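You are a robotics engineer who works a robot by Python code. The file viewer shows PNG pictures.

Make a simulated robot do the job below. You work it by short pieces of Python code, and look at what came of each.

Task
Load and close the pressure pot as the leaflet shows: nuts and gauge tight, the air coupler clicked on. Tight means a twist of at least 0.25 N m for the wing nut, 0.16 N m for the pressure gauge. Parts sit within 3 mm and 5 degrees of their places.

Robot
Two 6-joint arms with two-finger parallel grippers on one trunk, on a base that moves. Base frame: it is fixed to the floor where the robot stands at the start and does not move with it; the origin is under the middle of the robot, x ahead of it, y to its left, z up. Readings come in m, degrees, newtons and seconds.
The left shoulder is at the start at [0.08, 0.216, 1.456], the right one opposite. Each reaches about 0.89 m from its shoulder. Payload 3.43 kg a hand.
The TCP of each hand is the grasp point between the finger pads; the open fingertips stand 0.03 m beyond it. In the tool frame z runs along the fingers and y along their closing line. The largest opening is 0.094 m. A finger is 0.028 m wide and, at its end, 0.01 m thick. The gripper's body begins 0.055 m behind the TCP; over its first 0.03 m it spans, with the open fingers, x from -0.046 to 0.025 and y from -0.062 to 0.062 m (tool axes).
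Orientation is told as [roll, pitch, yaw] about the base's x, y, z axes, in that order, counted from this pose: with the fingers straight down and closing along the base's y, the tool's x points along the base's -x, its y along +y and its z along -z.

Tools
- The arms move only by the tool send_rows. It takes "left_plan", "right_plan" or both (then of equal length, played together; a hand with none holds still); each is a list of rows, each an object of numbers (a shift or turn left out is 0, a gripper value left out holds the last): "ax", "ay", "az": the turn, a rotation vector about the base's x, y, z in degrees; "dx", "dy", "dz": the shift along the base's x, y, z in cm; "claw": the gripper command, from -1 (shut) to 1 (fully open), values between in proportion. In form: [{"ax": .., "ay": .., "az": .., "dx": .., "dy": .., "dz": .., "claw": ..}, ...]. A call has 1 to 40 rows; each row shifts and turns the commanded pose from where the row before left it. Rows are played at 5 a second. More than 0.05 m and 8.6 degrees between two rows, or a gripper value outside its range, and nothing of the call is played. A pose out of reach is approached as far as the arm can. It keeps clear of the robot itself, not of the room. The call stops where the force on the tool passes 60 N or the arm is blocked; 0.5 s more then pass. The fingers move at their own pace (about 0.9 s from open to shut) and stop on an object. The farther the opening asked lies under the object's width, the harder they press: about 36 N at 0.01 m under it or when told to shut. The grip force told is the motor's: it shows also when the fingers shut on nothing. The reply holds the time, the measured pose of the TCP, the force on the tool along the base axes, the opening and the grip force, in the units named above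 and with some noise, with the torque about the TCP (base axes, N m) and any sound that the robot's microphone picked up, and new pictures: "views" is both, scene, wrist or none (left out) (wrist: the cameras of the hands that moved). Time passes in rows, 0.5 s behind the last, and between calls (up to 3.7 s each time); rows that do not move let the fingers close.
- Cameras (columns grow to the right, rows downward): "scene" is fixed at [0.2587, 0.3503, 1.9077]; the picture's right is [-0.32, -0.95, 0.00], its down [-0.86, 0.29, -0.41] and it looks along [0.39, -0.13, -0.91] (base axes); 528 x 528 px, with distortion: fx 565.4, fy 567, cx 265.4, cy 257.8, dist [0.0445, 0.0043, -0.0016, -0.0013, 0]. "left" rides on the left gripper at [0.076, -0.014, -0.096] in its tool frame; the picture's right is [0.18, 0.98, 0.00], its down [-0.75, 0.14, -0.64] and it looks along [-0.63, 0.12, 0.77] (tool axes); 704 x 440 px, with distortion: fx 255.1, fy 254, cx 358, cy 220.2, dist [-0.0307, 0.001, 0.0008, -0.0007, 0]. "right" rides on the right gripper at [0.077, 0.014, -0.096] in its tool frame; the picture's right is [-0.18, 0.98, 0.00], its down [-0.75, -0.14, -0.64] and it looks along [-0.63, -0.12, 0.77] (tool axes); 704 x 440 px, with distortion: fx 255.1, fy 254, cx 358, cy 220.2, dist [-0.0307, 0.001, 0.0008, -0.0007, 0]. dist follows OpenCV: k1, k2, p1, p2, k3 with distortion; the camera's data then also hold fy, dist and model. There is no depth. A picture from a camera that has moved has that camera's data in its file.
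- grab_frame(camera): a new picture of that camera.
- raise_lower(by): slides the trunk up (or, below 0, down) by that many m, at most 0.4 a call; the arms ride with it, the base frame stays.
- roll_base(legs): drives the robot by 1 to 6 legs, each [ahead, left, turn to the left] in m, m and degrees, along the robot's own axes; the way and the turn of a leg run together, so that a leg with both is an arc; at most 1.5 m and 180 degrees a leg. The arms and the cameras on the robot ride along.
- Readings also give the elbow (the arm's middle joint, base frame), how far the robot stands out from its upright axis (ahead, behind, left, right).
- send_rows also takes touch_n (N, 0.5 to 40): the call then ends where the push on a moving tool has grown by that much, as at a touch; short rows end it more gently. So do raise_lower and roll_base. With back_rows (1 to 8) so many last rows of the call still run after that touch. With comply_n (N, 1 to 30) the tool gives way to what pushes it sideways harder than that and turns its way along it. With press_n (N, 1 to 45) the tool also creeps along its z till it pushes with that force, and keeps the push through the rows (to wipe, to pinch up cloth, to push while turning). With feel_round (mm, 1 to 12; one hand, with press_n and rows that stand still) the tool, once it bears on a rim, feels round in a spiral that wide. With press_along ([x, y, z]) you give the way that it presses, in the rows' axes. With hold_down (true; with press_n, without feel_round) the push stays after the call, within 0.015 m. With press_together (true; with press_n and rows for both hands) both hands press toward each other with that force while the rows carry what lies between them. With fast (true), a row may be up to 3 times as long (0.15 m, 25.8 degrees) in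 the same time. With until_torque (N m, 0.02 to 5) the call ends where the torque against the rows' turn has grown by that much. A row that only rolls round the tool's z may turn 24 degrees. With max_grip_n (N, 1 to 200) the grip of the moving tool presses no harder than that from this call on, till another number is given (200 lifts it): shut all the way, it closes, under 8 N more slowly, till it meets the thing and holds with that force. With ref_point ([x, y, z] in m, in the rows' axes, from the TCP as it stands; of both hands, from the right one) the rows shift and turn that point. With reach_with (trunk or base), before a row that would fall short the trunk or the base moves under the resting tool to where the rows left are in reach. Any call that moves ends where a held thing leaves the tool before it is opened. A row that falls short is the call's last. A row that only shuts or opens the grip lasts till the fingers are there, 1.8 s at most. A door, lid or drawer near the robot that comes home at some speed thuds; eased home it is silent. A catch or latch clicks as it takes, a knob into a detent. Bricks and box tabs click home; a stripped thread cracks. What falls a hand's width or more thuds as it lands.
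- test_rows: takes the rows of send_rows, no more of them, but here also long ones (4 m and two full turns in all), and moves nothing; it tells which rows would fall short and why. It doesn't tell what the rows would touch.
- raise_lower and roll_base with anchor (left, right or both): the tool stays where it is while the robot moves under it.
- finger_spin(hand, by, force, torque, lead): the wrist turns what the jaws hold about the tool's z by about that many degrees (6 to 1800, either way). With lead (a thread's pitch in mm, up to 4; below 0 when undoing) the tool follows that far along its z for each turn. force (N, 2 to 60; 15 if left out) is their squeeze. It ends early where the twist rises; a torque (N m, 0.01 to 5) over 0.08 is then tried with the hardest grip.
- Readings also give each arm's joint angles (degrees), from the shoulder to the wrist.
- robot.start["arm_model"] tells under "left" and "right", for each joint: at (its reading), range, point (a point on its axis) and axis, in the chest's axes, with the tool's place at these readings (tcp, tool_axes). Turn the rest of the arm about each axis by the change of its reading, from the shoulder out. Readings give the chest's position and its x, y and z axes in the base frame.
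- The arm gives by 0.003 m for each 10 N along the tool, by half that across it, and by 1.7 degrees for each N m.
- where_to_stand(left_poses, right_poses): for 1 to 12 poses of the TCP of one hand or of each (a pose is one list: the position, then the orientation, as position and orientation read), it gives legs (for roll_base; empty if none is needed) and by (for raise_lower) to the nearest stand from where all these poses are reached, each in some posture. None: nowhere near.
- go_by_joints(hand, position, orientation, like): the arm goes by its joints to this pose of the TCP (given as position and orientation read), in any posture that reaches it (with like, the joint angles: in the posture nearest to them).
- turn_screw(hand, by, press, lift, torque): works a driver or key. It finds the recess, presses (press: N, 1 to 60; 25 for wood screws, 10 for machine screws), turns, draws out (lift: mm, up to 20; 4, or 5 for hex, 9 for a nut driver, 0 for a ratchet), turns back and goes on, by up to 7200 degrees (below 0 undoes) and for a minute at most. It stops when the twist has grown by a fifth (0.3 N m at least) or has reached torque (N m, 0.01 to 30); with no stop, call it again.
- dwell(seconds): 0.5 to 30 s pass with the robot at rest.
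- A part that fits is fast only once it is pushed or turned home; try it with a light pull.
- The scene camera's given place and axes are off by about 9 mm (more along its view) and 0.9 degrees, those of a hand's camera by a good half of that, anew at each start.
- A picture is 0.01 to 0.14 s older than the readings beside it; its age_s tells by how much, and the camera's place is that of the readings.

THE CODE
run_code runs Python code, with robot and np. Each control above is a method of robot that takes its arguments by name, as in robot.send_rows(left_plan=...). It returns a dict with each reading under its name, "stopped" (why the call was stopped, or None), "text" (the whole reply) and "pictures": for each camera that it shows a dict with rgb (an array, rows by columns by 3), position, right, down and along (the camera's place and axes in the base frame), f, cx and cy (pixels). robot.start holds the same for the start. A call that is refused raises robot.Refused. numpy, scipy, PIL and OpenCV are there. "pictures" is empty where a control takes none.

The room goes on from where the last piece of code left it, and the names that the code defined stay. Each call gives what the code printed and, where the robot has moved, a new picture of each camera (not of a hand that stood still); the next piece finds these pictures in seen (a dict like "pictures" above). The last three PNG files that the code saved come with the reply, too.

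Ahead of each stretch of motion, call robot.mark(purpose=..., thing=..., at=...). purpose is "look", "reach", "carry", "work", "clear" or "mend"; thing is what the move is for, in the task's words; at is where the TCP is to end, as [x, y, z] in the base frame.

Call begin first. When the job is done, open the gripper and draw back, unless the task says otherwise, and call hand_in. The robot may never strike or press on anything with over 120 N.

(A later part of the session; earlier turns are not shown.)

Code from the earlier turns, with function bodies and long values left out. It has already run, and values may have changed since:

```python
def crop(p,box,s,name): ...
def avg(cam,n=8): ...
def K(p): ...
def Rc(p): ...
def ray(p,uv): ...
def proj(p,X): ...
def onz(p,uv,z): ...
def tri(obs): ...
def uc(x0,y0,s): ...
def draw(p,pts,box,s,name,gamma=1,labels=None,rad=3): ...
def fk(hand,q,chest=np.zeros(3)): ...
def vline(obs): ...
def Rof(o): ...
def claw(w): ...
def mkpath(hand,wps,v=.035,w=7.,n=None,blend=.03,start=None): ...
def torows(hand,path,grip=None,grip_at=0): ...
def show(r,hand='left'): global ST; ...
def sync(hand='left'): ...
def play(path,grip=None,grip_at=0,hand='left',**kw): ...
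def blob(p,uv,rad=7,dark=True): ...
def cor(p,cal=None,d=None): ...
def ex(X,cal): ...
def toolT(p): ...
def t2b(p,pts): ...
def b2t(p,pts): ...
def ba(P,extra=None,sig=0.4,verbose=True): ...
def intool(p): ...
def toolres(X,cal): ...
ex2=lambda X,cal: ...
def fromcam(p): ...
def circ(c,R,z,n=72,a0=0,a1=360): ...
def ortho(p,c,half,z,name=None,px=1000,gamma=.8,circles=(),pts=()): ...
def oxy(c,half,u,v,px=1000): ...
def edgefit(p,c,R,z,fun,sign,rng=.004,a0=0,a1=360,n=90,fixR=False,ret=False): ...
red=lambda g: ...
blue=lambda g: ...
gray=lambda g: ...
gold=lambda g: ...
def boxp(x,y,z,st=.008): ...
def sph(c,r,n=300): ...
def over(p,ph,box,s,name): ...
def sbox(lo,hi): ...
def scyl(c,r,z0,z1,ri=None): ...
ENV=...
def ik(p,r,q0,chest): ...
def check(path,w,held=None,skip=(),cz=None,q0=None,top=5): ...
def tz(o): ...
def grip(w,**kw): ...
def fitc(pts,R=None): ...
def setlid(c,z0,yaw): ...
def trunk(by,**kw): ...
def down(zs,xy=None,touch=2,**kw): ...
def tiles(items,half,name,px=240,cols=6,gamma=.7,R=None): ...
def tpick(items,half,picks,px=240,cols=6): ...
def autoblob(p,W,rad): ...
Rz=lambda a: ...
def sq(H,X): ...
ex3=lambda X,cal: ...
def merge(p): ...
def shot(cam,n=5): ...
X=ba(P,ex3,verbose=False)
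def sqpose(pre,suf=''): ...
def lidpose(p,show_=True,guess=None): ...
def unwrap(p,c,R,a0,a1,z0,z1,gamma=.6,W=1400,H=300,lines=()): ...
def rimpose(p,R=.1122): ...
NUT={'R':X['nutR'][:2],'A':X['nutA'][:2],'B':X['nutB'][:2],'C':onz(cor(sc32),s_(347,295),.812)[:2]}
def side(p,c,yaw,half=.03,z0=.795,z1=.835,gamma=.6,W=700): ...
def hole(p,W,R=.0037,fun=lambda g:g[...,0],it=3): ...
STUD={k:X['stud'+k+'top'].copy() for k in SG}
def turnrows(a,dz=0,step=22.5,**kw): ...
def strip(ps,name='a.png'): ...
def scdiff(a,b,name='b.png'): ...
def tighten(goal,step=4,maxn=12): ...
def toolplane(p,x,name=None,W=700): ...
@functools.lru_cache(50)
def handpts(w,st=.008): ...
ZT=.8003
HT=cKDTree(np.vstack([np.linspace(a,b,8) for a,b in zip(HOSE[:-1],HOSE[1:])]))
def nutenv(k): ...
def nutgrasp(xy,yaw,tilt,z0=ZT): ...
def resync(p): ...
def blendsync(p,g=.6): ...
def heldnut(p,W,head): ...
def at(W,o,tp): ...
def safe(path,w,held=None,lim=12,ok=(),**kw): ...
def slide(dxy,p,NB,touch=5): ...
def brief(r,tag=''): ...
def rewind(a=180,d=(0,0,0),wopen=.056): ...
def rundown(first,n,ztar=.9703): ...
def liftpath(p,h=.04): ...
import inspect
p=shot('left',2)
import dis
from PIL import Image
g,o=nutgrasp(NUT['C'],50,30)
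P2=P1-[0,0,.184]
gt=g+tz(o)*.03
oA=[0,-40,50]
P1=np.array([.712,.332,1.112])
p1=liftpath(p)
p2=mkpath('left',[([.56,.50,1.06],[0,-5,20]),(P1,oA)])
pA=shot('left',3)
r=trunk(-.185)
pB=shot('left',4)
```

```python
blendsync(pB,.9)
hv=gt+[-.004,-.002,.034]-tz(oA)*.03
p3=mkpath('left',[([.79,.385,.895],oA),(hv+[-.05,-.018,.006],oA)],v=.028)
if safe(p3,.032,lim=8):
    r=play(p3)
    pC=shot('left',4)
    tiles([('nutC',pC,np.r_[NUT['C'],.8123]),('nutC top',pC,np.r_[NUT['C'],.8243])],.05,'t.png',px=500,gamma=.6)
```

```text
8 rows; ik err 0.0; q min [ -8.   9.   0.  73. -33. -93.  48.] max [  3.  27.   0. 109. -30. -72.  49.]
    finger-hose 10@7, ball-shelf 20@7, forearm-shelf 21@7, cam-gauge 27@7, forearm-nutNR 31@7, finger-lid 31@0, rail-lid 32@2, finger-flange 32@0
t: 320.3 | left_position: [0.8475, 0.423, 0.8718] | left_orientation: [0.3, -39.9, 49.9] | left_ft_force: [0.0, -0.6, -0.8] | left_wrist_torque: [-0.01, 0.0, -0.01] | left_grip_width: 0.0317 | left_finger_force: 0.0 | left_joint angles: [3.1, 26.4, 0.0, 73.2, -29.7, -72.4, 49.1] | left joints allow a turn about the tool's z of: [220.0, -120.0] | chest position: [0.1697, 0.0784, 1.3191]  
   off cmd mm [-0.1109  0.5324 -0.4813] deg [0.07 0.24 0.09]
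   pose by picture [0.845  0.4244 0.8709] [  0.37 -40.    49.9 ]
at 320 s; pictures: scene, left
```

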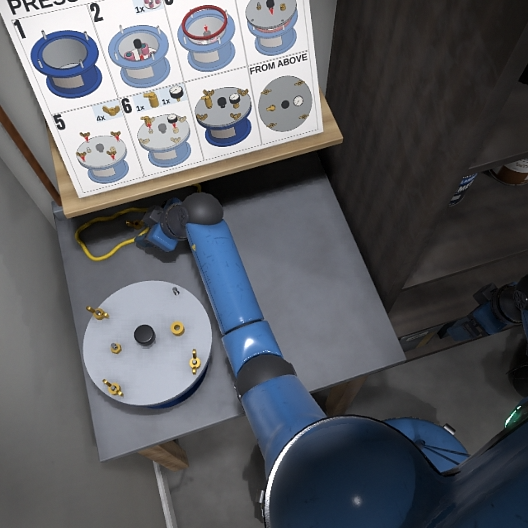

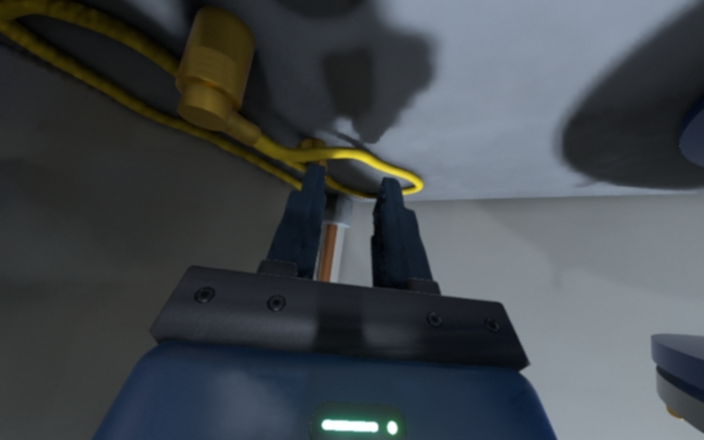

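```python
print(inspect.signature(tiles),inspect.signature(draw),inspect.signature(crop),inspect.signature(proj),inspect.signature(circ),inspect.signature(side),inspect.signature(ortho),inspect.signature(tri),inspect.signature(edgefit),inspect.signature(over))
import cv2
def ov(pic,curves,box,name,s=5,gamma=.7):
    x0,y0,x1,y1=box
    im=np.clip(pic['rgb'][y0:y1,x0:x1].astype(float)/255,0,1)**gamma*255
    im=cv2.resize(im.astype('uint8'),None,fx=s,fy=s,interpolation=cv2.INTER_CUBIC)
    im=np.ascontiguousarray(im)
    cols=[(255,0,0),(0,255,0),(0,200,255),(255,0,255),(255,255,255),(0,0,255)]
    for i,c in enumerate(curves):
        uv=np.atleast_2d(proj(pic,np.atleast_2d(c)))
        for u,v in uv:
            cv2.circle(im,(int(round((u-x0+.5)*s-.5)),int(round((v-y0+.5)*s-.5))),1,cols[i%6],-1)
    if name: Image.fromarray(im).save(name)
    return im
def ring(c,z,r,n=40):
    a=np.linspace(0,2*np.pi,n,endpoint=False)
    return np.c_[c[0]+r*np.cos(a),c[1]+r*np.sin(a),np.full(n,z)]
def wings(c,hd,z=.8248):
    f=np.array([np.cos(np.radians(hd)),np.sin(np.radians(hd))])
    return np.array([np.r_[c[:2]+t*f,z] for t in np.linspace(-.0235,.0235,20)])
ov(pC,[ring(NUT['C'],ZT,.009),ring(NUT['C'],ZT+.012,.009),wings(NUT['C'],71),HT.data],(240,110,400,220),'o1.png',s=6,gamma=.5);
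ov(pA,[ring(NUT['C'],ZT,.009,12),ring(NUT['C'],ZT+.012,.009,12),wings(NUT['C'],71),HT.data],(250,0,390,110),'o2.png',s=7,gamma=.5);
```

```text
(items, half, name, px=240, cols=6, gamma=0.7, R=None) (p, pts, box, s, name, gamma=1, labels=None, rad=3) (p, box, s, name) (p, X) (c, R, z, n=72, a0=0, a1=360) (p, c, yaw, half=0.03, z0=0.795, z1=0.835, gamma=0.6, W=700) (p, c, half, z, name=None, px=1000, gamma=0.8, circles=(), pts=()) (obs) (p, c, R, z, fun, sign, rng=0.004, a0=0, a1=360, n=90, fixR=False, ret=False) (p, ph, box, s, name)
at 320 s; pictures: o1.png, o2.png
```

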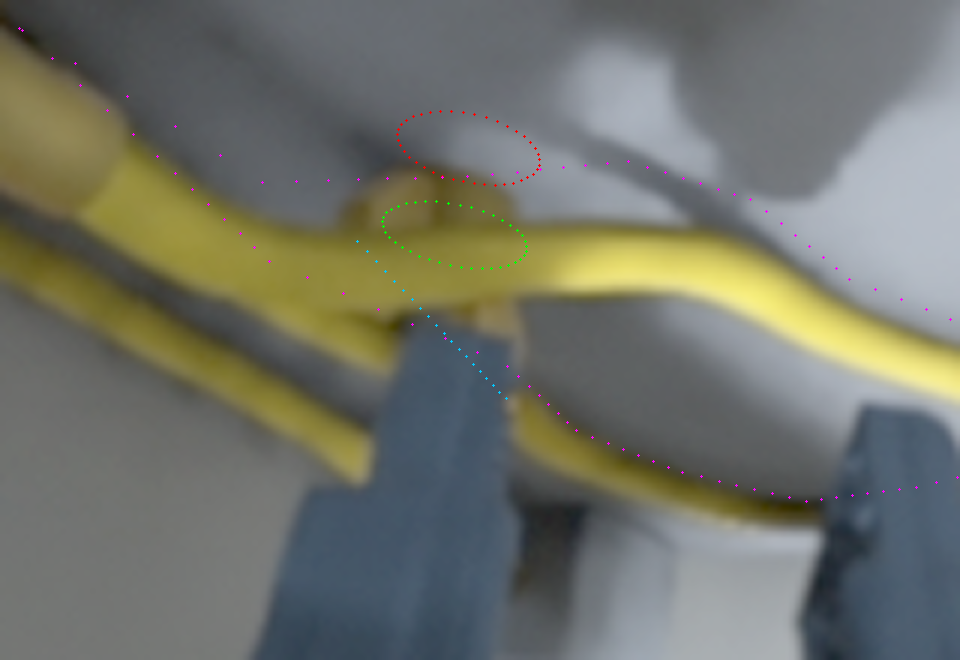

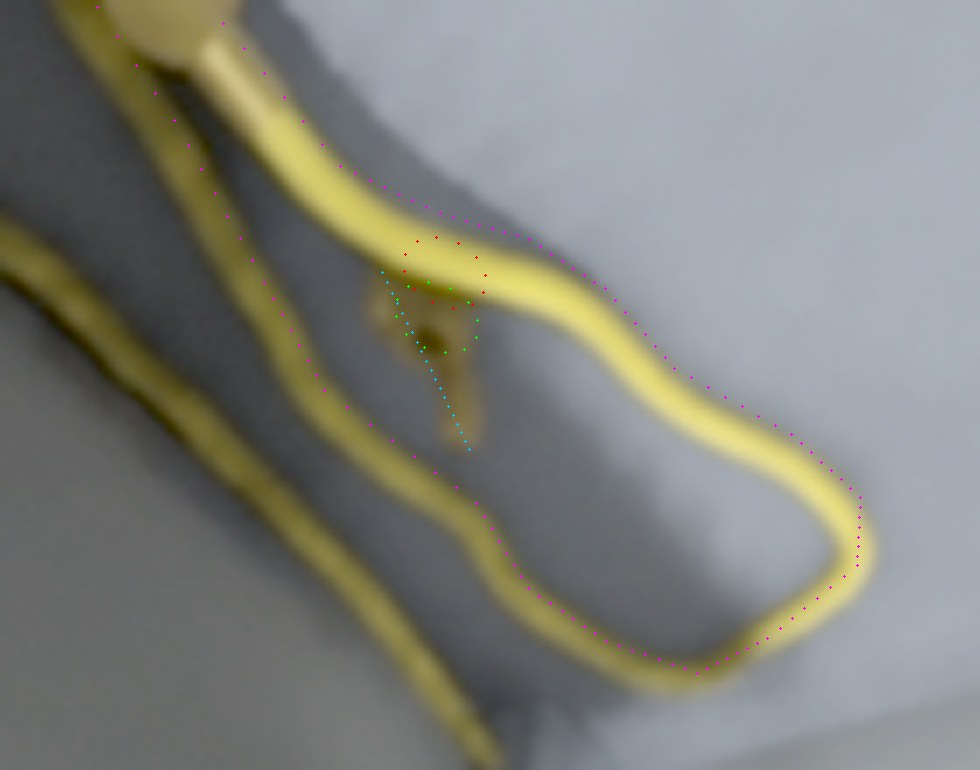

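```python
LID=np.array([.604,.4735])
ov(pA,[ring(STUD['FR'],.954,.004,12),ring(STUD['FR'],.935,.004,12),ring(LID,.971,.017),ring(STUD['FL'],.954,.004,12),ring(STUD['NL'],.954,.004,12),ring(LID,.935,.115,200)],(420,0,680,150),'o1.png',s=4,gamma=.8);
ov(pC,[ring(X['couptop'],.842,.008),ring(X['couptop'],ZT,.012),ring(X['couptop'],.83,.012)],(160,0,300,160),'o2.png',s=5,gamma=.5);
ov(pB,[ring(X['couptop'],.842,.008),ring(X['gauge'],.8543,.0203),ring(X['gauge'],ZT,.018),HT.data,ring(NUT['C'],ZT+.012,.009,12),wings(NUT['C'],71)],(140,0,380,200),'o3.png',s=4,gamma=.6);
print(pC['position'],pC['tcp'],pC.keys())
```

```text
[0.7804 0.3223 0.8958] [0.8462 0.4237 0.8714] dict_keys(['position', 'right', 'down', 'along', 'f', 'cx', 'cy', 'fy', 'dist', 'model', 'age_s', 'rgb', 'cam', 'cmd', 'q', 'w', 'read', 'tcp', 'ori', 'merged'])
at 320 s; pictures: o1.png, o2.png, o3.png
```

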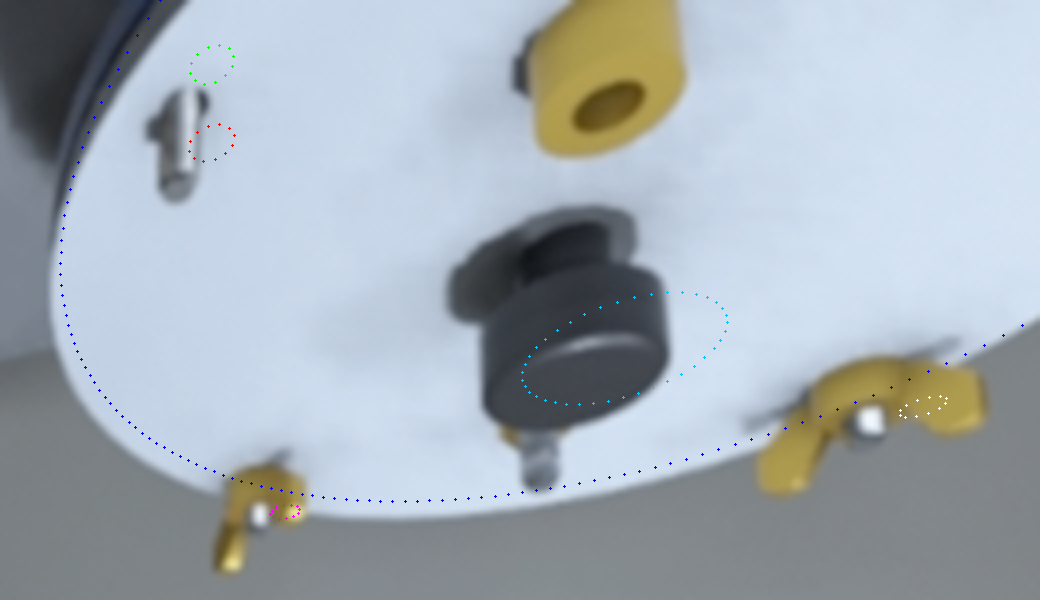

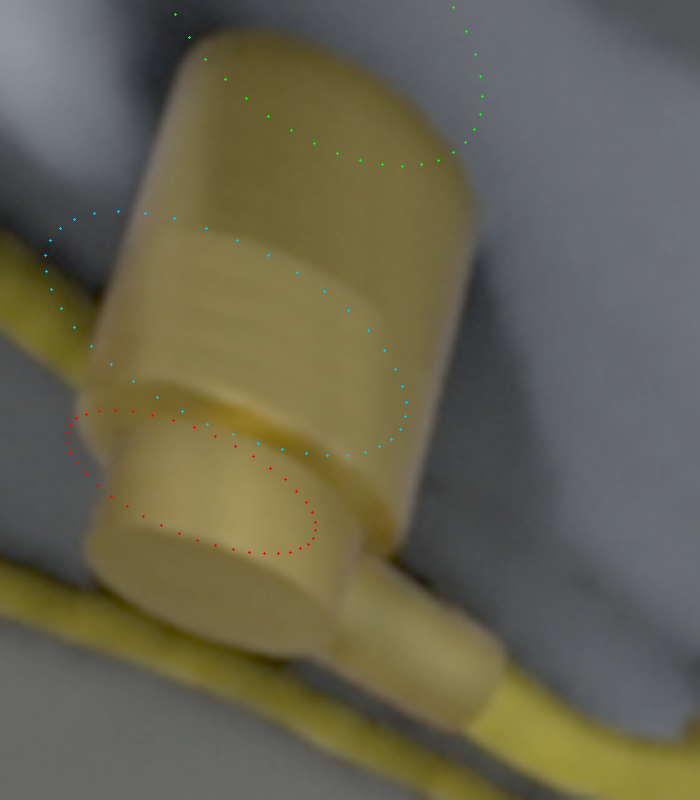

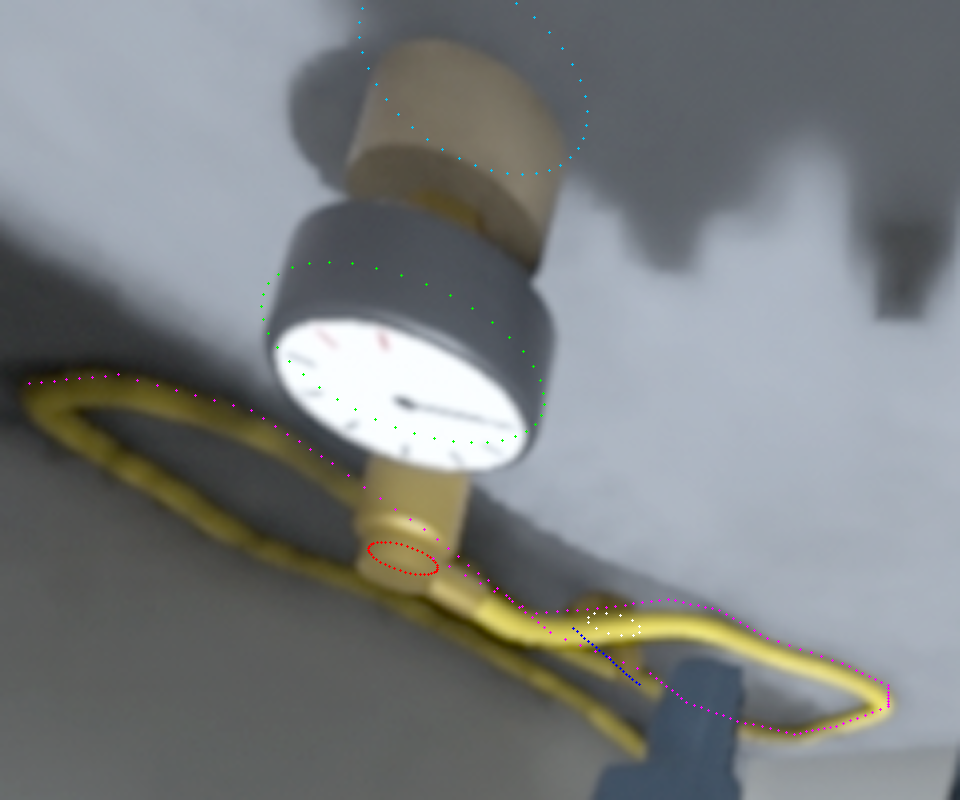

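```python
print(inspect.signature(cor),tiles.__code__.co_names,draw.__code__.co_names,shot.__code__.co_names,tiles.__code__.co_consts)
_ov=ov
def ov(pic,*a,**k): return _ov(cor(pic),*a,**k)
ov(pA,[ring(STUD['FR'],.954,.004,12),ring(STUD['FR'],.935,.004,12),ring(LID,.971,.017),ring(STUD['FL'],.954,.004,12),ring(STUD['NL'],.954,.004,12),ring(LID,.935,.115,200)],(420,0,680,150),'o1.png',s=4,gamma=.8);
ov(pC,[ring(X['couptop'],.842,.008),ring(X['couptop'],ZT,.012),ring(X['couptop'],.83,.012),ring(NUT['C'],ZT,.009),ring(NUT['C'],ZT+.012,.009),wings(NUT['C'],71),HT.data],(160,0,430,210),'o2.png',s=4,gamma=.5);
ov(pA,[ring(NUT['C'],ZT,.009,12),ring(NUT['C'],ZT+.012,.009,12),wings(NUT['C'],71),HT.data],(250,0,390,110),'o3.png',s=7,gamma=.5);
```

```text
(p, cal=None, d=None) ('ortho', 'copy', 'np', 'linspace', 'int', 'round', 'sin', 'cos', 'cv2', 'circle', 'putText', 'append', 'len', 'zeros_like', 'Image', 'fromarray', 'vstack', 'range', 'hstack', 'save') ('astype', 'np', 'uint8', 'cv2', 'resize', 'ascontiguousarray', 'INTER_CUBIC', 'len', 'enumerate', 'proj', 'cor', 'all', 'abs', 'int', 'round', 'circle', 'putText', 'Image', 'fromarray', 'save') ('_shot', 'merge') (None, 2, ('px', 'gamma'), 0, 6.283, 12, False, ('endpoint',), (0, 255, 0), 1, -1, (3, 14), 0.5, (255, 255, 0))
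at 320 s; pictures: o1.png, o2.png, o3.png
```

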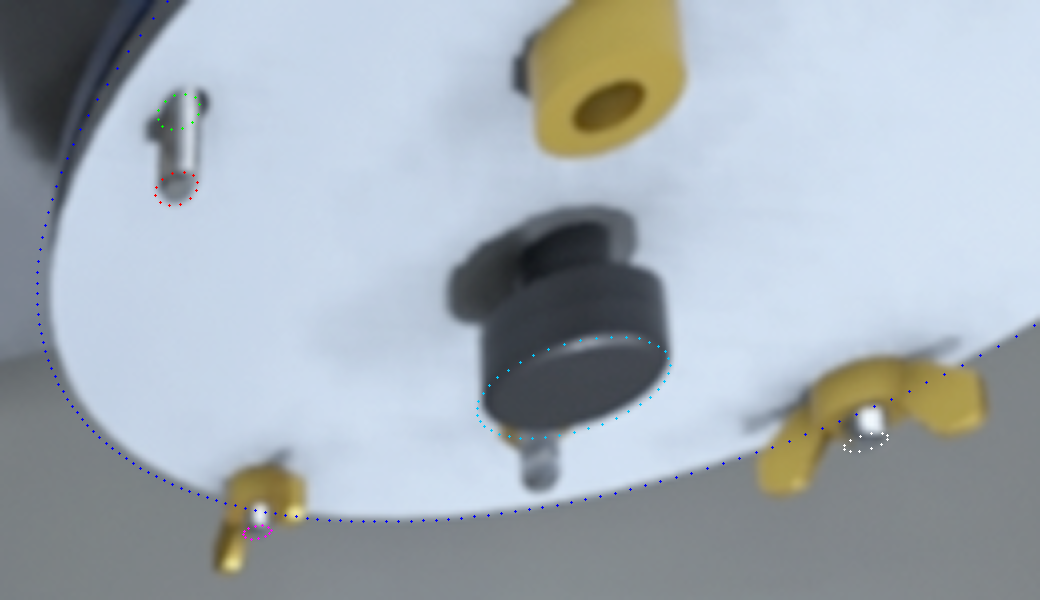

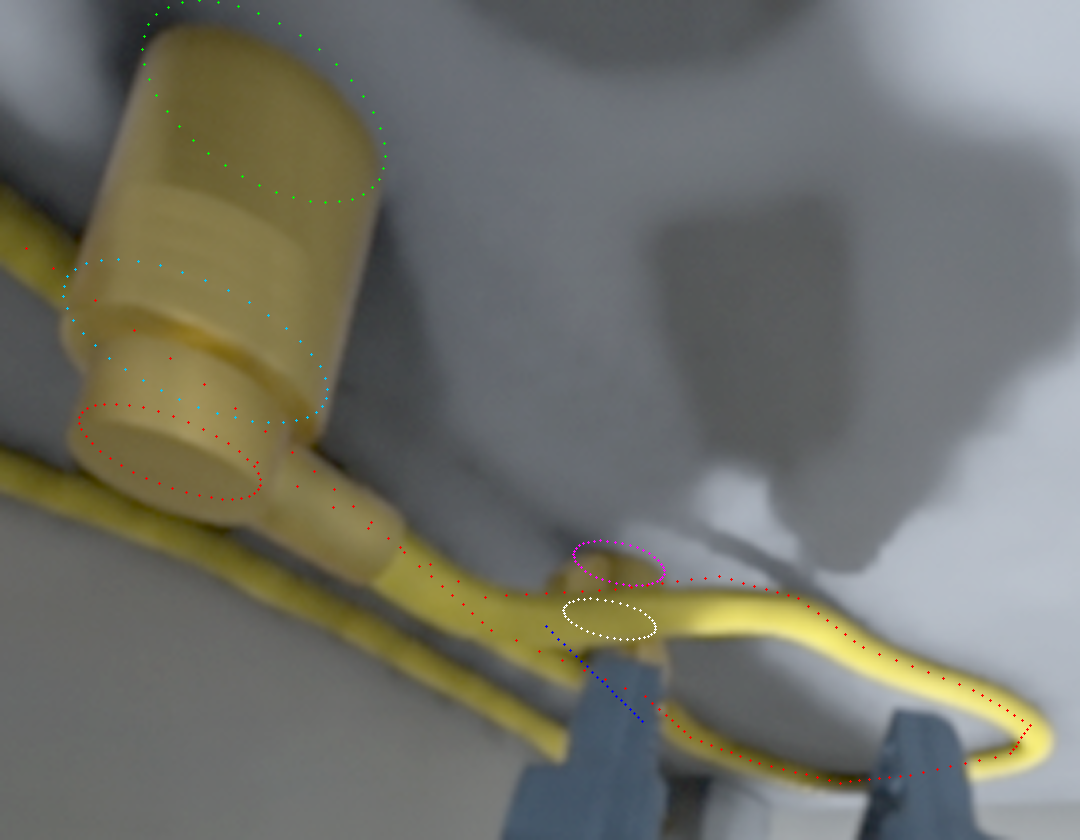

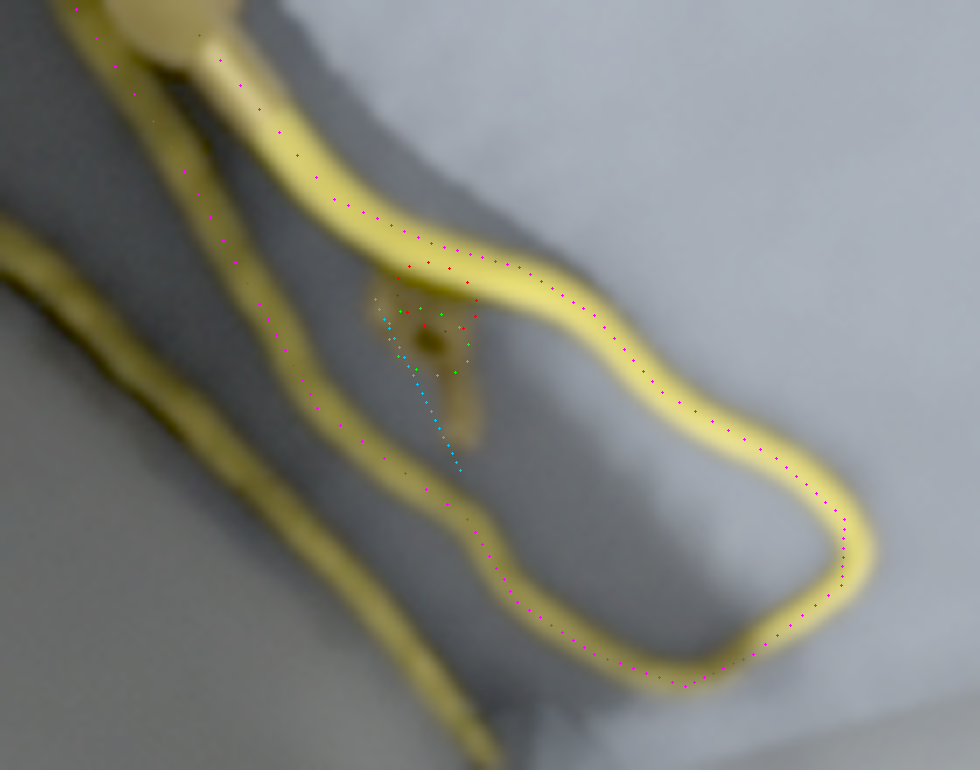

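```python
from scipy.spatial import cKDTree
Hd=HT.data.copy()
m=(Hd[:,0]<.9)&(Hd[:,1]>.39)&(Hd[:,1]<.49)
Hd[m,2]+=.003
HT=cKDTree(Hd)
for yaw in (38,42,46,50):
  for tilt in (26,29):
    for w in (.028,.032):
      g,o=nutgrasp(NUT['C'],yaw,tilt)
      print(yaw,tilt,w,end=' ')
      import io,contextlib
      b=io.StringIO()
      with contextlib.redirect_stdout(b): check([(g,Rof(o))],w,skip=('table',),top=5)
      print(b.getvalue().split('\n')[1])
```

```text
38 26 0.028     finger-nutC -0@0, finger-hose 5@0, forearm-shelf 20@0, ball-shelf 24@0, rail-hose 31@0
38 26 0.032     finger-nutC 1@0, finger-hose 4@0, forearm-shelf 20@0, ball-shelf 24@0, rail-hose 31@0
38 29 0.028     finger-nutC -1@0, finger-hose 5@0, forearm-shelf 26@0, rail-hose 29@0, ball-shelf 29@0
38 29 0.032     finger-nutC 1@0, finger-hose 4@0, forearm-shelf 26@0, rail-hose 29@0, ball-shelf 29@0
42 26 0.028     finger-nutC 0@0, finger-hose 4@0, forearm-shelf 18@0, ball-shelf 24@0, rail-hose 31@0
42 26 0.032     finger-nutC 2@0, finger-hose 2@0, forearm-shelf 18@0, ball-shelf 24@0, rail-hose 31@0
42 29 0.028     finger-nutC 0@0, finger-hose 4@0, forearm-shelf 26@0, rail-hose 29@0, cam-gauge 29@0
42 29 0.032     finger-nutC 2@0, finger-hose 3@0, forearm-shelf 26@0, rail-hose 29@0, cam-gauge 29@0
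46 26 0.028     finger-nutC 1@0, finger-hose 2@0, forearm-shelf 16@0, ball-shelf 24@0, rail-hose 31@0
46 26 0.032     finger-hose 1@0, finger-nutC 3@0, forearm-shelf 16@0, ball-shelf 24@0, rail-hose 31@0
46 29 0.028     finger-nutC 1@0, finger-hose 3@0, forearm-shelf 23@0, cam-gauge 28@0, rail-hose 29@0
46 29 0.032     finger-hose 2@0, finger-nutC 3@0, forearm-shelf 23@0, cam-gauge 28@0, rail-hose 29@0
50 26 0.028     finger-hose 2@0, finger-nutC 3@0, forearm-shelf 13@0, ball-shelf 24@0, rail-hose 32@0
50 26 0.032     finger-hose 0@0, finger-nutC 5@0, forearm-shelf 13@0, ball-shelf 24@0, rail-hose 32@0
50 29 0.028     finger-hose 2@0, finger-nutC 3@0, forearm-shelf 21@0, cam-gauge 27@0, rail-hose 29@0
50 29 0.032     finger-hose 1@0, finger-nutC 5@0, forearm-shelf 21@0, cam-gauge 27@0, rail-hose 29@0
at 320 s; pictures: none, as the robot has not moved
```

```python
g,o=nutgrasp(NUT['C'],45,29)
gt=g+tz(o)*.03
oH=[0,-38,45]
hv=gt+[-.002,-.002,.029]-tz(oH)*.03
blendsync(pC,.6)
p4=mkpath('left',[(hv+[-.018,-.004,.008],[0,-40,46]),(hv,oH)],v=.014,blend=.01)
if safe(p4,.032,lim=12,ok=('finger-hose','finger-nutC')):
    r=play(p4)
    pD=shot('left',4)
    ov(pD,[ring(NUT['C'],ZT,.009),ring(NUT['C'],ZT+.012,.009),wings(NUT['C'],71),HT.data],(270,70,450,220),'o2.png',s=6,gamma=.5);
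```

```text
6 rows; ik err 0.0; q min [  3.  27.   0.  55. -29. -72.  45.] max [  6.  36.   0.  72. -26. -63.  48.]
    finger-hose 4@1, finger-nutC 8@4, ball-shelf 17@2, forearm-shelf 18@2, forearm-nutNR 26@2, cam-gauge 27@1, finger-table 29@5, forearm-lid 34@1
t: 321.8 | left_position: [0.8982, 0.4416, 0.8608] | left_orientation: [0.0, -38.1, 44.8] | left_ft_force: [-0.2, 0.1, 0.1] | left_wrist_torque: [0.01, 0.03, -0.08] | left_grip_width: 0.0317 | left_finger_force: 0.1 | left_joint angles: [6.0, 36.1, 0.0, 55.8, -25.8, -62.9, 44.8] | left joints allow a turn about the tool's z of: [210.0, -120.0] | chest position: [0.1697, 0.0784, 1.3191]  
   off cmd mm [-1.0459 -0.0166 -0.9277] deg [ 0.07 -0.07 -0.2 ]
   pose by picture [0.8997 0.4411 0.8606] [ -0.09 -38.2   44.91]
at 322 s; pictures: scene, left, o2.png
```

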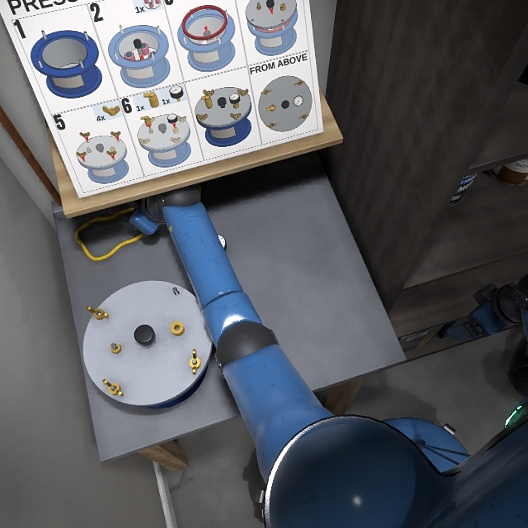

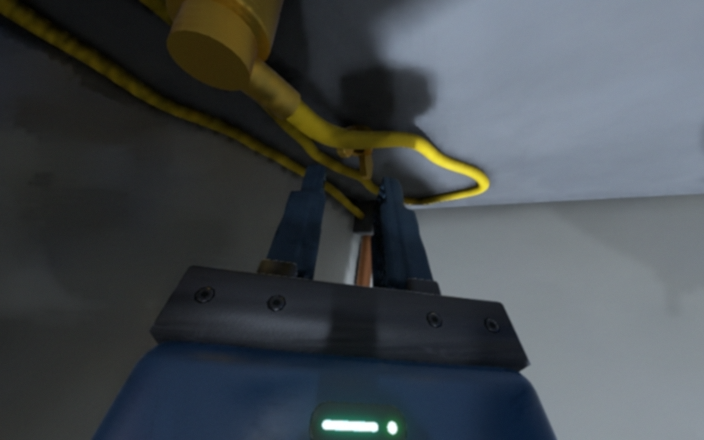

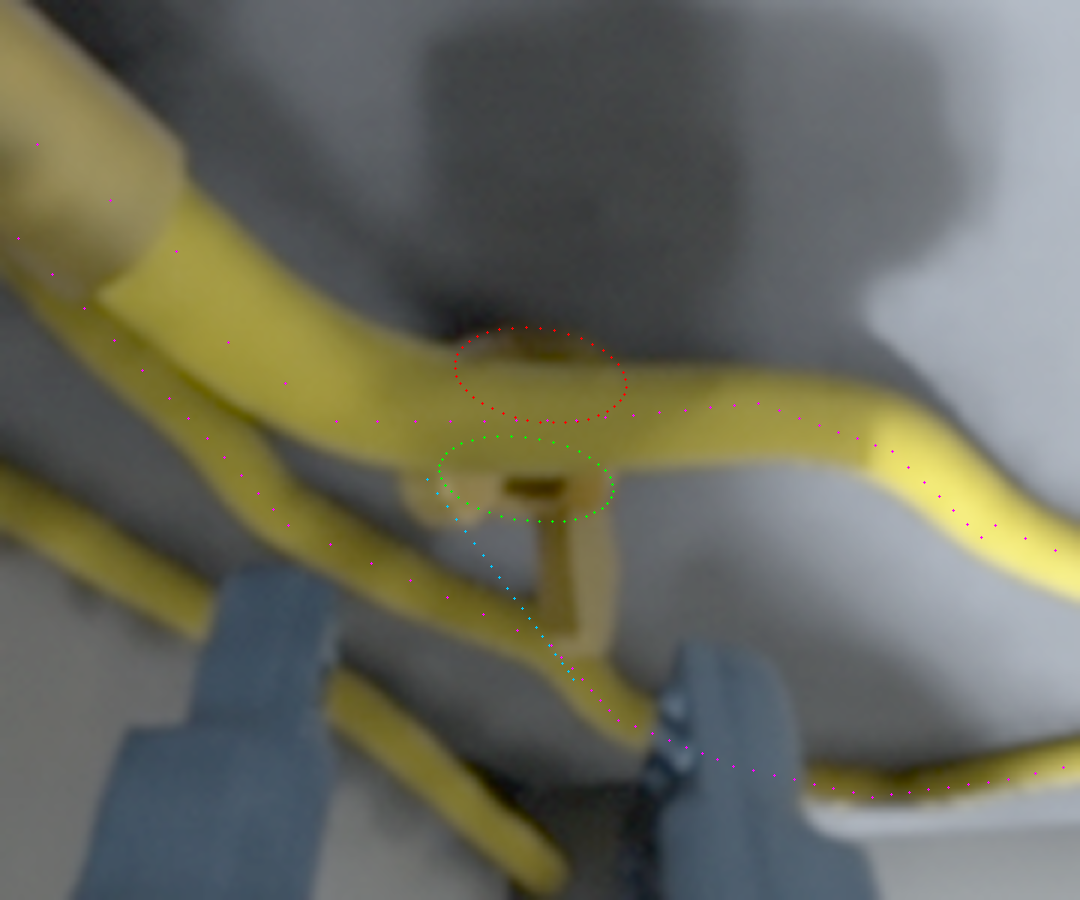

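```python
Wn=onz(cor(pD),(270+535/6-.5,70+483/6-.5),ZT+.012); print(Wn)
NUT['C']=(NUT['C']+Wn[:2])/2
g,o=nutgrasp(NUT['C'],45,29); gt=g+tz(o)*.03
blendsync(pD,.8)
o1=[0,-31,45]
p5=mkpath('left',[(gt+[0,0,.012]-tz(o1)*.03,o1),(g,o)],v=.008,w=3,blend=.004)
if safe(p5,.032,lim=12,ok=('finger-hose','finger-nutC','finger-table')):
    r=play(p5)
    pE=shot('left',2)
    if np.linalg.norm(r['left_ft_force'])<3:
        r=grip(0)
        pF=shot('left',4)
        ov(pF,[ring(NUT['C'],ZT,.009),ring(NUT['C'],ZT+.012,.009),wings(NUT['C'],60)],(270,110,450,260),'o2.png',s=6,gamma=.5);
```

```text
[0.9089 0.4525 0.8123]
6 rows; ik err 0.0; q min [  6.  37.   0.  40. -25. -64.  43.] max [  8.  44.   0.  54. -19. -62.  44.]
    finger-hose 2@5, finger-table 2@5, finger-nutC 3@5, forearm-shelf 20@2, ball-shelf 22@2, cam-gauge 27@0, rail-hose 29@5, forearm-nutNR 32@0
t: 323.3 | left_position: [0.9048, 0.4467, 0.8352] | left_orientation: [0.0, -29.2, 44.8] | left_ft_force: [0.2, 0.0, -1.1] | left_wrist_torque: [-0.01, -0.03, -0.04] | left_grip_width: 0.0317 | left_finger_force: 0.0 | left_joint angles: [8.1, 43.7, 0.0, 40.6, -19.3, -61.7, 42.6] | left joints allow a turn about the tool's z of: [210.0, -130.0] | chest position: [0.1696, 0.0783, 1.3191]  
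   off cmd mm [ 1.1039 -0.0075 -0.1259] deg [ 0.14 -0.14 -0.2 ]
   pose by picture [0.9043 0.4457 0.8354] [  0.12 -29.02  44.88]
t: 324.3 | left_position: [0.905, 0.4468, 0.835] | left_orientation: [0.0, -29.2, 44.8] | left_ft_force: [0.2, -0.6, -0.1] | left_mean force: [-0.39, -0.19, 0.48] | left_wrist_torque: [0.02, 0.01, -0.01] | left_grip_width: 0.0161 | left_finger_force: 36.4 | left_joint angles: [8.1, 43.8, 0.0, 40.3, -19.3, -61.6, 42.6] | left joints allow a turn about the tool's z of: [210.0, -130.0] | chest position: [0.1695, 0.0783, 1.3192]  
   pose by picture [0.9045 0.4458 0.8352] [  0.1  -29.02  44.9 ]
at 324 s; pictures: scene, left, o2.png
```

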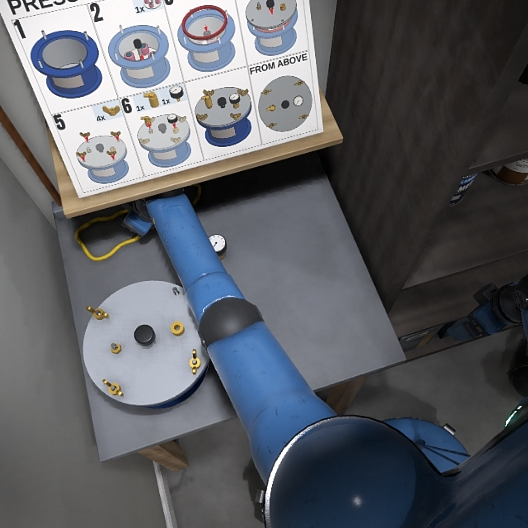

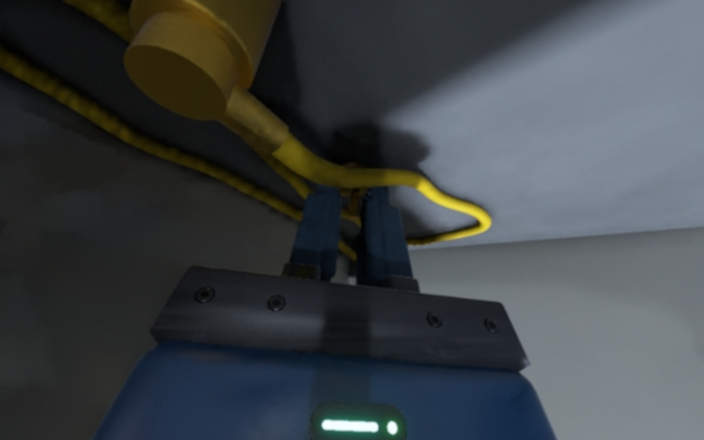

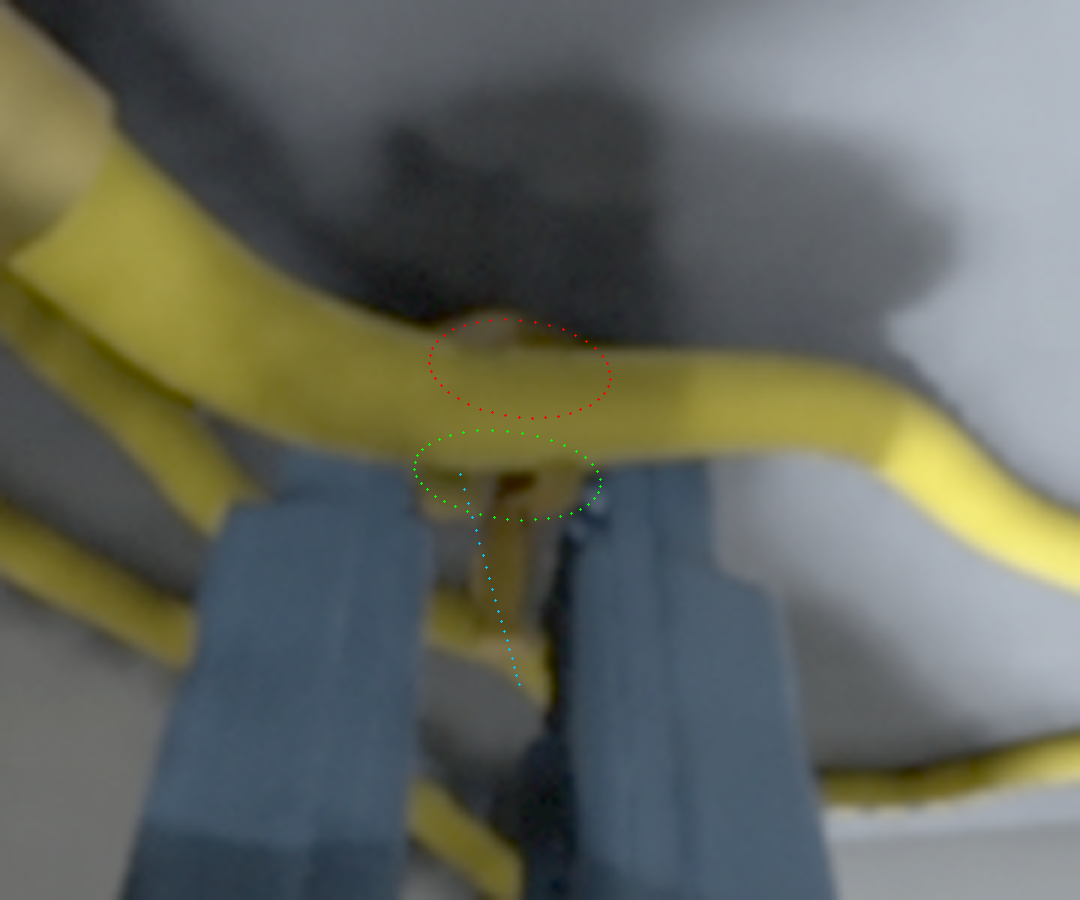

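```python
Wn=np.r_[NUT['C'],ZT]
NB=b2t(pF,Wn); print(NB)
hn=heldnut(pF,Wn,60); ENV.pop('nutC',None)
blendsync(pF,.8)
o1=[0,-31,45];o2=[0,-39,46];o3=[0,-39,48]
p6=mkpath('left',[(at(Wn+[0,0,.012],o1,NB),o1),(at(Wn+[-.003,.006,.031],o2,NB),o2),(at(Wn+[-.03,.01,.033],o3,NB),o3),(at(Wn+[-.06,0,.034],o3,NB),o3)],v=.014,w=4,blend=.008)
p7=mkpath('left',[([.79,.395,.88],o3),([.735,.36,.895],[0,-33,46])],start=p6[-1],v=.03)
check(p6,.016,held=hn,top=10);check(p7,.016,held=hn,top=10)
for cz in (1.35,1.38,1.41,1.45):
    check([(p7[-1][0]+[0,0,cz-1.319],p7[-1][1])],.016,held=hn,cz=cz)
```

```text
[0.0105 0.001  0.034 ]
9 rows; ik err 0.0; q min [  6.  25.   0.  42. -27. -71.  43.] max [  8.  43.   0.  75. -20. -62.  46.]
    held-table 5@0, held-hose 7@1, finger-table 7@0, finger-hose 8@0, forearm-nutNR 17@6, ball-shelf 19@5, forearm-shelf 20@5, forearm-lid 25@8, cam-gauge 28@8, rail-hose 33@0
7 rows; ik err 0.0; q min [ -2.  11.   0.  77. -27. -91.  43.] max [  5.  24.   0. 104. -24. -72.  45.]
    rail-lid 15@6, rail-flange 20@5, forearm-nutNR 20@0, rail-studFR 23@6, body-lid 25@4, forearm-lid 27@0, finger-hose 29@0, ball-shelf 29@0, cam-gauge 29@0, forearm-shelf 30@0
1 rows; ik err 0.0; q min [ -2.  11.   0. 104. -24. -91.  43.] max [ -2.  11.   0. 104. -24. -91.  43.]
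    rail-lid 31@0, rail-studFR 35@0, finger-lid 35@0, finger-flange 35@0, rail-flange 44@0
1 rows; ik err 0.0; q min [ -2.  11.   0. 104. -24. -91.  43.] max [ -2.  11.   0. 104. -24. -91.  43.]
    finger-lid 36@0, finger-flange 43@0, finger-studFR 46@0, body-shelf 49@0, held-lid 51@0
1 rows; ik err 0.0; q min [ -2.  11.   0. 104. -24. -91.  43.] max [ -2.  11.   0. 104. -24. -91.  43.]
    body-shelf 36@0, rail-shelf 39@0, finger-lid 46@0, finger-studFR 50@0, held-lid 54@0
1 rows; ik err 0.0; q min [ -2.  11.   0. 104. -24. -91.  43.] max [ -2.  11.   0. 104. -24. -91.  43.]
    rail-shelf 25@0, body-shelf 32@0, finger-shelf 47@0, rail-leaflet 49@0, body-leaflet 54@0
at 324 s; pictures: none, as the robot has not moved
```

```python
S=STUD['FR']
robot.mark(purpose="carry",thing="wing nut",at=list(at(S-[0,0,.014],o,NB)))
p6=mkpath('left',[(at(Wn+[0,0,.012],o1,NB),o1),(at(Wn+[-.003,.005,.031],o2,NB),o2),(at(Wn+[-.03,.006,.034],o3,NB),o3),(at(Wn+[-.06,-.006,.035],o3,NB),o3),([.79,.385,.885],o3),([.732,.35,.898],[0,-33,46])],v=.02,w=5,blend=.008)
if safe(p6,.016,held=hn,lim=12,ok=('finger-hose','held-hose','held-table','finger-table')):
    r=play(p6)
    if not r['stopped']:
        pG=shot('left',4)
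        r=trunk(.135)
        pH=shot('left',4)
```

```text
14 rows; ik err 0.0; q min [ -3.  10.   0.  44. -28. -92.  43.] max [  8.  43.   0. 104. -20. -63.  46.]
    held-hose 7@0, held-table 8@0, finger-hose 9@0, finger-table 9@0, ball-shelf 18@3, forearm-shelf 19@3, forearm-nutNR 20@4, rail-lid 22@12
t: 327.6 | left_position: [0.732, 0.35, 0.8973] | left_orientation: [0.2, -32.6, 46.1] | left_ft_force: [0.1, 0.6, -0.3] | left_wrist_torque: [0.01, 0.01, 0.01] | left_grip_width: 0.0161 | left_finger_force: 35.9 | left_joint angles: [-3.6, 10.6, 0.0, 104.3, -24.6, -92.3, 43.8] | left joints allow a turn about the tool's z of: [210.0, -120.0] | chest position: [0.1695, 0.0783, 1.3192]  
   off cmd mm [ 0.   0.  -0.7] deg [-0.17  0.4   0.21]
   pose by picture [0.7312 0.3481 0.8981] [  0.3  -32.66  46.21]
t: 329.8 | left_position: [0.7302, 0.3505, 1.0316] | left_orientation: [0.2, -32.7, 46.1] | left_ft_force: [0.6, 0.2, 0.5] | left_wrist_torque: [-0.03, 0.0, 0.01] | left_grip_width: 0.0161 | left_finger_force: 36.4 | left_joint angles: [-3.4, 10.5, 0.0, 104.4, -24.6, -92.3, 43.7] | chest position: [0.1699, 0.0785, 1.4531]  
   trunk moved 0.135 [-0.786, 0.054]
   pose by picture [0.7304 0.3489 1.0305] [  0.24 -32.73  46.21]
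at 330 s; pictures: scene, right, left
```

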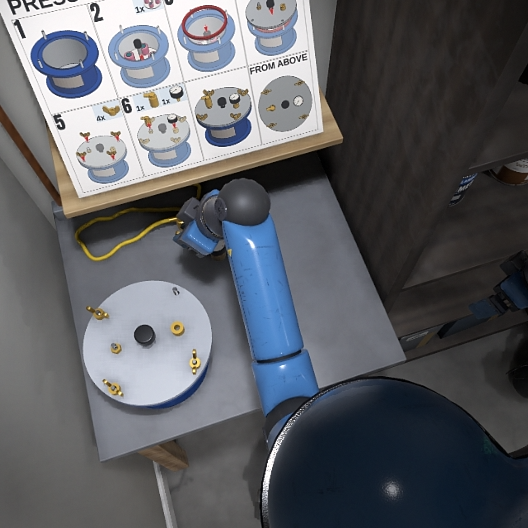

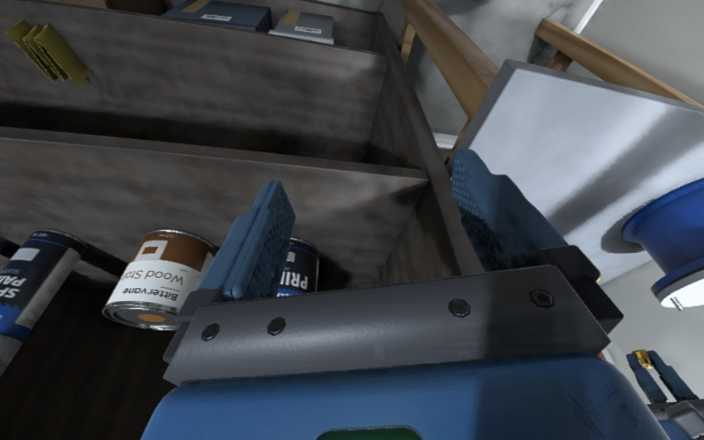

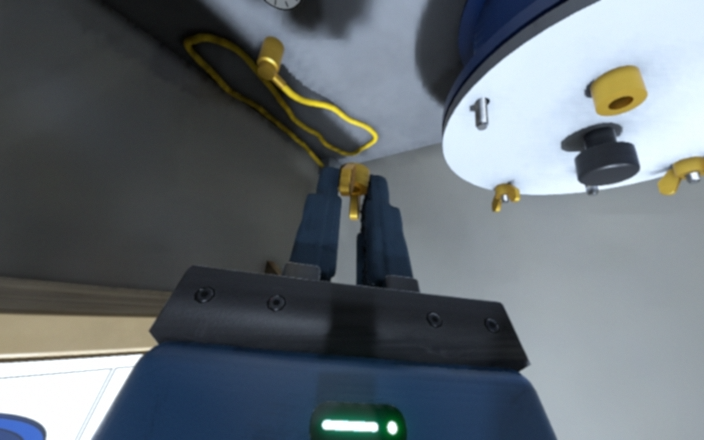

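```python
blendsync(pH,.7)
oS=[0.1,-29,45]
p8=mkpath('left',[(at(S+[0,0,.016],oS,NB),oS)],v=.025)
if safe(p8,.016,held=hn,lim=10):
    r=play(p8)
    pI=shot('left',4)
    Wb=t2b(pI,NB); print(Wb,Wb-S)
    ov(pI,[ring(Wb,Wb[2],.009),ring(Wb,Wb[2]+.012,.009),ring(Wb,Wb[2]+.012,.003,16),ring(S,.954,.003,16),ring(S,.935,.003,16),wings(Wb,60,Wb[2]+.022)],(290,90,420,230),'o2.png',s=7,gamma=.8);
```

```text
5 rows; ik err 0.0; q min [ -3.   1.   0. 106. -24. -92.  36.] max [  6.   9.   0. 112. -18. -90.  43.]
    held-studFR 18@4, finger-studFR 19@4, rail-shelf 36@0, held-lid 36@4, finger-lid 37@4, body-shelf 43@0, finger-port 47@4, held-flange 51@4
t: 331.2 | left_position: [0.6702, 0.3997, 1.0061] | left_orientation: [0.2, -29.1, 45.1] | left_ft_force: [-0.4, 0.4, 0.3] | left_wrist_torque: [-0.03, 0.01, 0.0] | left_grip_width: 0.0161 | left_finger_force: 35.9 | left_joint angles: [5.6, 1.4, 0.0, 112.2, -18.1, -90.6, 35.7] | left joints allow a turn about the tool's z of: [200.0, -130.0] | chest position: [0.1698, 0.0785, 1.4531]  
   off cmd mm [0.7235 1.2746 1.1539] deg [ 0.13 -0.01  0.15]
   pose by picture [0.6691 0.3977 1.0056] [  0.12 -28.92  45.13]
[[0.674  0.4046 0.971 ]] [[0.0001 0.0003 0.0169]]
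Traceback (most recent call last):
  File "code113", line 8, in <module>
    ov(pI,[ring(Wb,Wb[2],.009),ring(Wb,Wb[2]+.012,.009),ring(Wb,Wb[2]+.012,.003,16),ring(S,.954,.003,16),ring(S,.935,.003,16),wings(Wb,60,Wb[2]+.022)],(290,90,420,230),'o2.png',s=7,gamma=.8);
                   ~~^^^
IndexError: index 2 is out of bounds for axis 0 with size 1
at 331 s; pictures: scene, left
```

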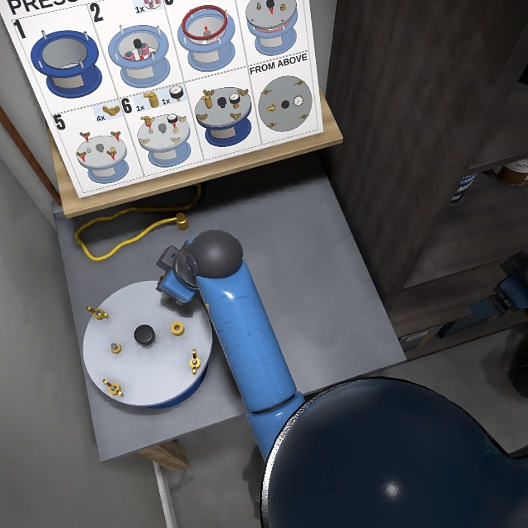

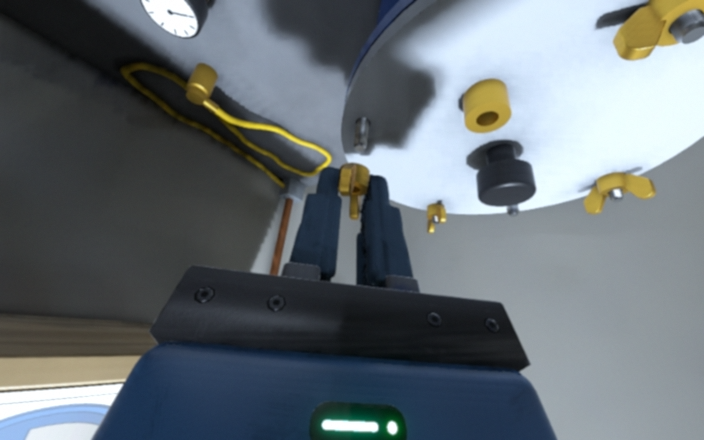

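```python
Wb=t2b(pI,NB)[0]
ov(pI,[ring(Wb,Wb[2],.009),ring(Wb,Wb[2]+.012,.009),ring(Wb,Wb[2]+.012,.003,16),ring(S,.954,.003,16),ring(S,.935,.003,16),wings(Wb,60,Wb[2]+.022)],(290,90,420,230),'o2.png',s=7,gamma=.8);
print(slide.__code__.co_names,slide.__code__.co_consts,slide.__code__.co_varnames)
dis.dis(slide)
```

```text
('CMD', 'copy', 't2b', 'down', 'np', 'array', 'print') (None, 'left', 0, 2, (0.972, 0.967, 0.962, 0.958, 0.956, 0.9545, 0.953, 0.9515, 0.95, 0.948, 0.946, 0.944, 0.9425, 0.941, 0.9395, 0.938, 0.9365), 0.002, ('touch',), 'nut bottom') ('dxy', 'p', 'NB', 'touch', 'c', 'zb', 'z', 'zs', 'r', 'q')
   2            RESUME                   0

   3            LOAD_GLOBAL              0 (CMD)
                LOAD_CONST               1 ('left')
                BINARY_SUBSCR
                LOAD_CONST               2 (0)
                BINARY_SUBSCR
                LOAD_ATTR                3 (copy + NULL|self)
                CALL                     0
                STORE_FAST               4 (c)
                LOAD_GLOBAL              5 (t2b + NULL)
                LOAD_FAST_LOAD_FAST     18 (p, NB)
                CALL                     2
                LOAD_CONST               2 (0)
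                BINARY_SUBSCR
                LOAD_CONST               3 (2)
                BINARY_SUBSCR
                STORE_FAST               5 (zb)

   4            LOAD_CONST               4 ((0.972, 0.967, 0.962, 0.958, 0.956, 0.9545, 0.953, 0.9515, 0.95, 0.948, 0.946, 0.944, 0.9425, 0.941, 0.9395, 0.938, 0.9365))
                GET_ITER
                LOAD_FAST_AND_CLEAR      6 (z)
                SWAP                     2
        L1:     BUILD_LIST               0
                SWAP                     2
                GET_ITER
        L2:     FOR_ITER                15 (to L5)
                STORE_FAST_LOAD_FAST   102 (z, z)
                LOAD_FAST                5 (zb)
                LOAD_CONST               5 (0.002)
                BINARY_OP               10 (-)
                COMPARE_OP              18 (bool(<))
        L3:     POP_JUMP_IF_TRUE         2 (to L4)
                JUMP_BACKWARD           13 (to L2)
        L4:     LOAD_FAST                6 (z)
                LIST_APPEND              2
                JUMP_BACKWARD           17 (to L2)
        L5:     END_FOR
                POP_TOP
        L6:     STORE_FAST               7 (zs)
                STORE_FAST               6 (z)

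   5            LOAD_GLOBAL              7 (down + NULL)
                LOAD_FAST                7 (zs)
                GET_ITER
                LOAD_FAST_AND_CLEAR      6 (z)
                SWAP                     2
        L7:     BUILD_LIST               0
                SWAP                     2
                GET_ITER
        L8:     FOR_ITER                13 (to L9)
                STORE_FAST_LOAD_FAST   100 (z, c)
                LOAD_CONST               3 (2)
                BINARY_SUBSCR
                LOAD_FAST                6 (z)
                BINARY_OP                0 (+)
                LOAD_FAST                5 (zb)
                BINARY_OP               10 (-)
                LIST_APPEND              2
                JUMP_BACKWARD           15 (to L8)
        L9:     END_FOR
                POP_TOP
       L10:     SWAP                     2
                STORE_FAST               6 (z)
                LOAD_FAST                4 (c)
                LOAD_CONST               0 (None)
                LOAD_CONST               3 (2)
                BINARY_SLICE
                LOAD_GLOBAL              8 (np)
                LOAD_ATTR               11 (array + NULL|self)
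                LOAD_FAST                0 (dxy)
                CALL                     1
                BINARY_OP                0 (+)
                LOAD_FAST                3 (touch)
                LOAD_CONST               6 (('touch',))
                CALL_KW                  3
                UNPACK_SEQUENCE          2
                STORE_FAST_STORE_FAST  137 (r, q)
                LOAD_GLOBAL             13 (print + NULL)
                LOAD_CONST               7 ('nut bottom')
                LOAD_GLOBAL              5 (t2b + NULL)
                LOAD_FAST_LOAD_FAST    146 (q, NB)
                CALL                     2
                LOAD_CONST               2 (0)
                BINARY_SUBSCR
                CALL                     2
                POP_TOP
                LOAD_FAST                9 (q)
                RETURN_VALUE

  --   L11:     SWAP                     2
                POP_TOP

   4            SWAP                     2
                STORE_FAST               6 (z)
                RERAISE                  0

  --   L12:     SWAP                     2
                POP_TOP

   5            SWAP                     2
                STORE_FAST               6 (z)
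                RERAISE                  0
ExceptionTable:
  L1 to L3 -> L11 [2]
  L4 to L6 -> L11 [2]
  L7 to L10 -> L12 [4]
at 331 s; pictures: o2.png
```

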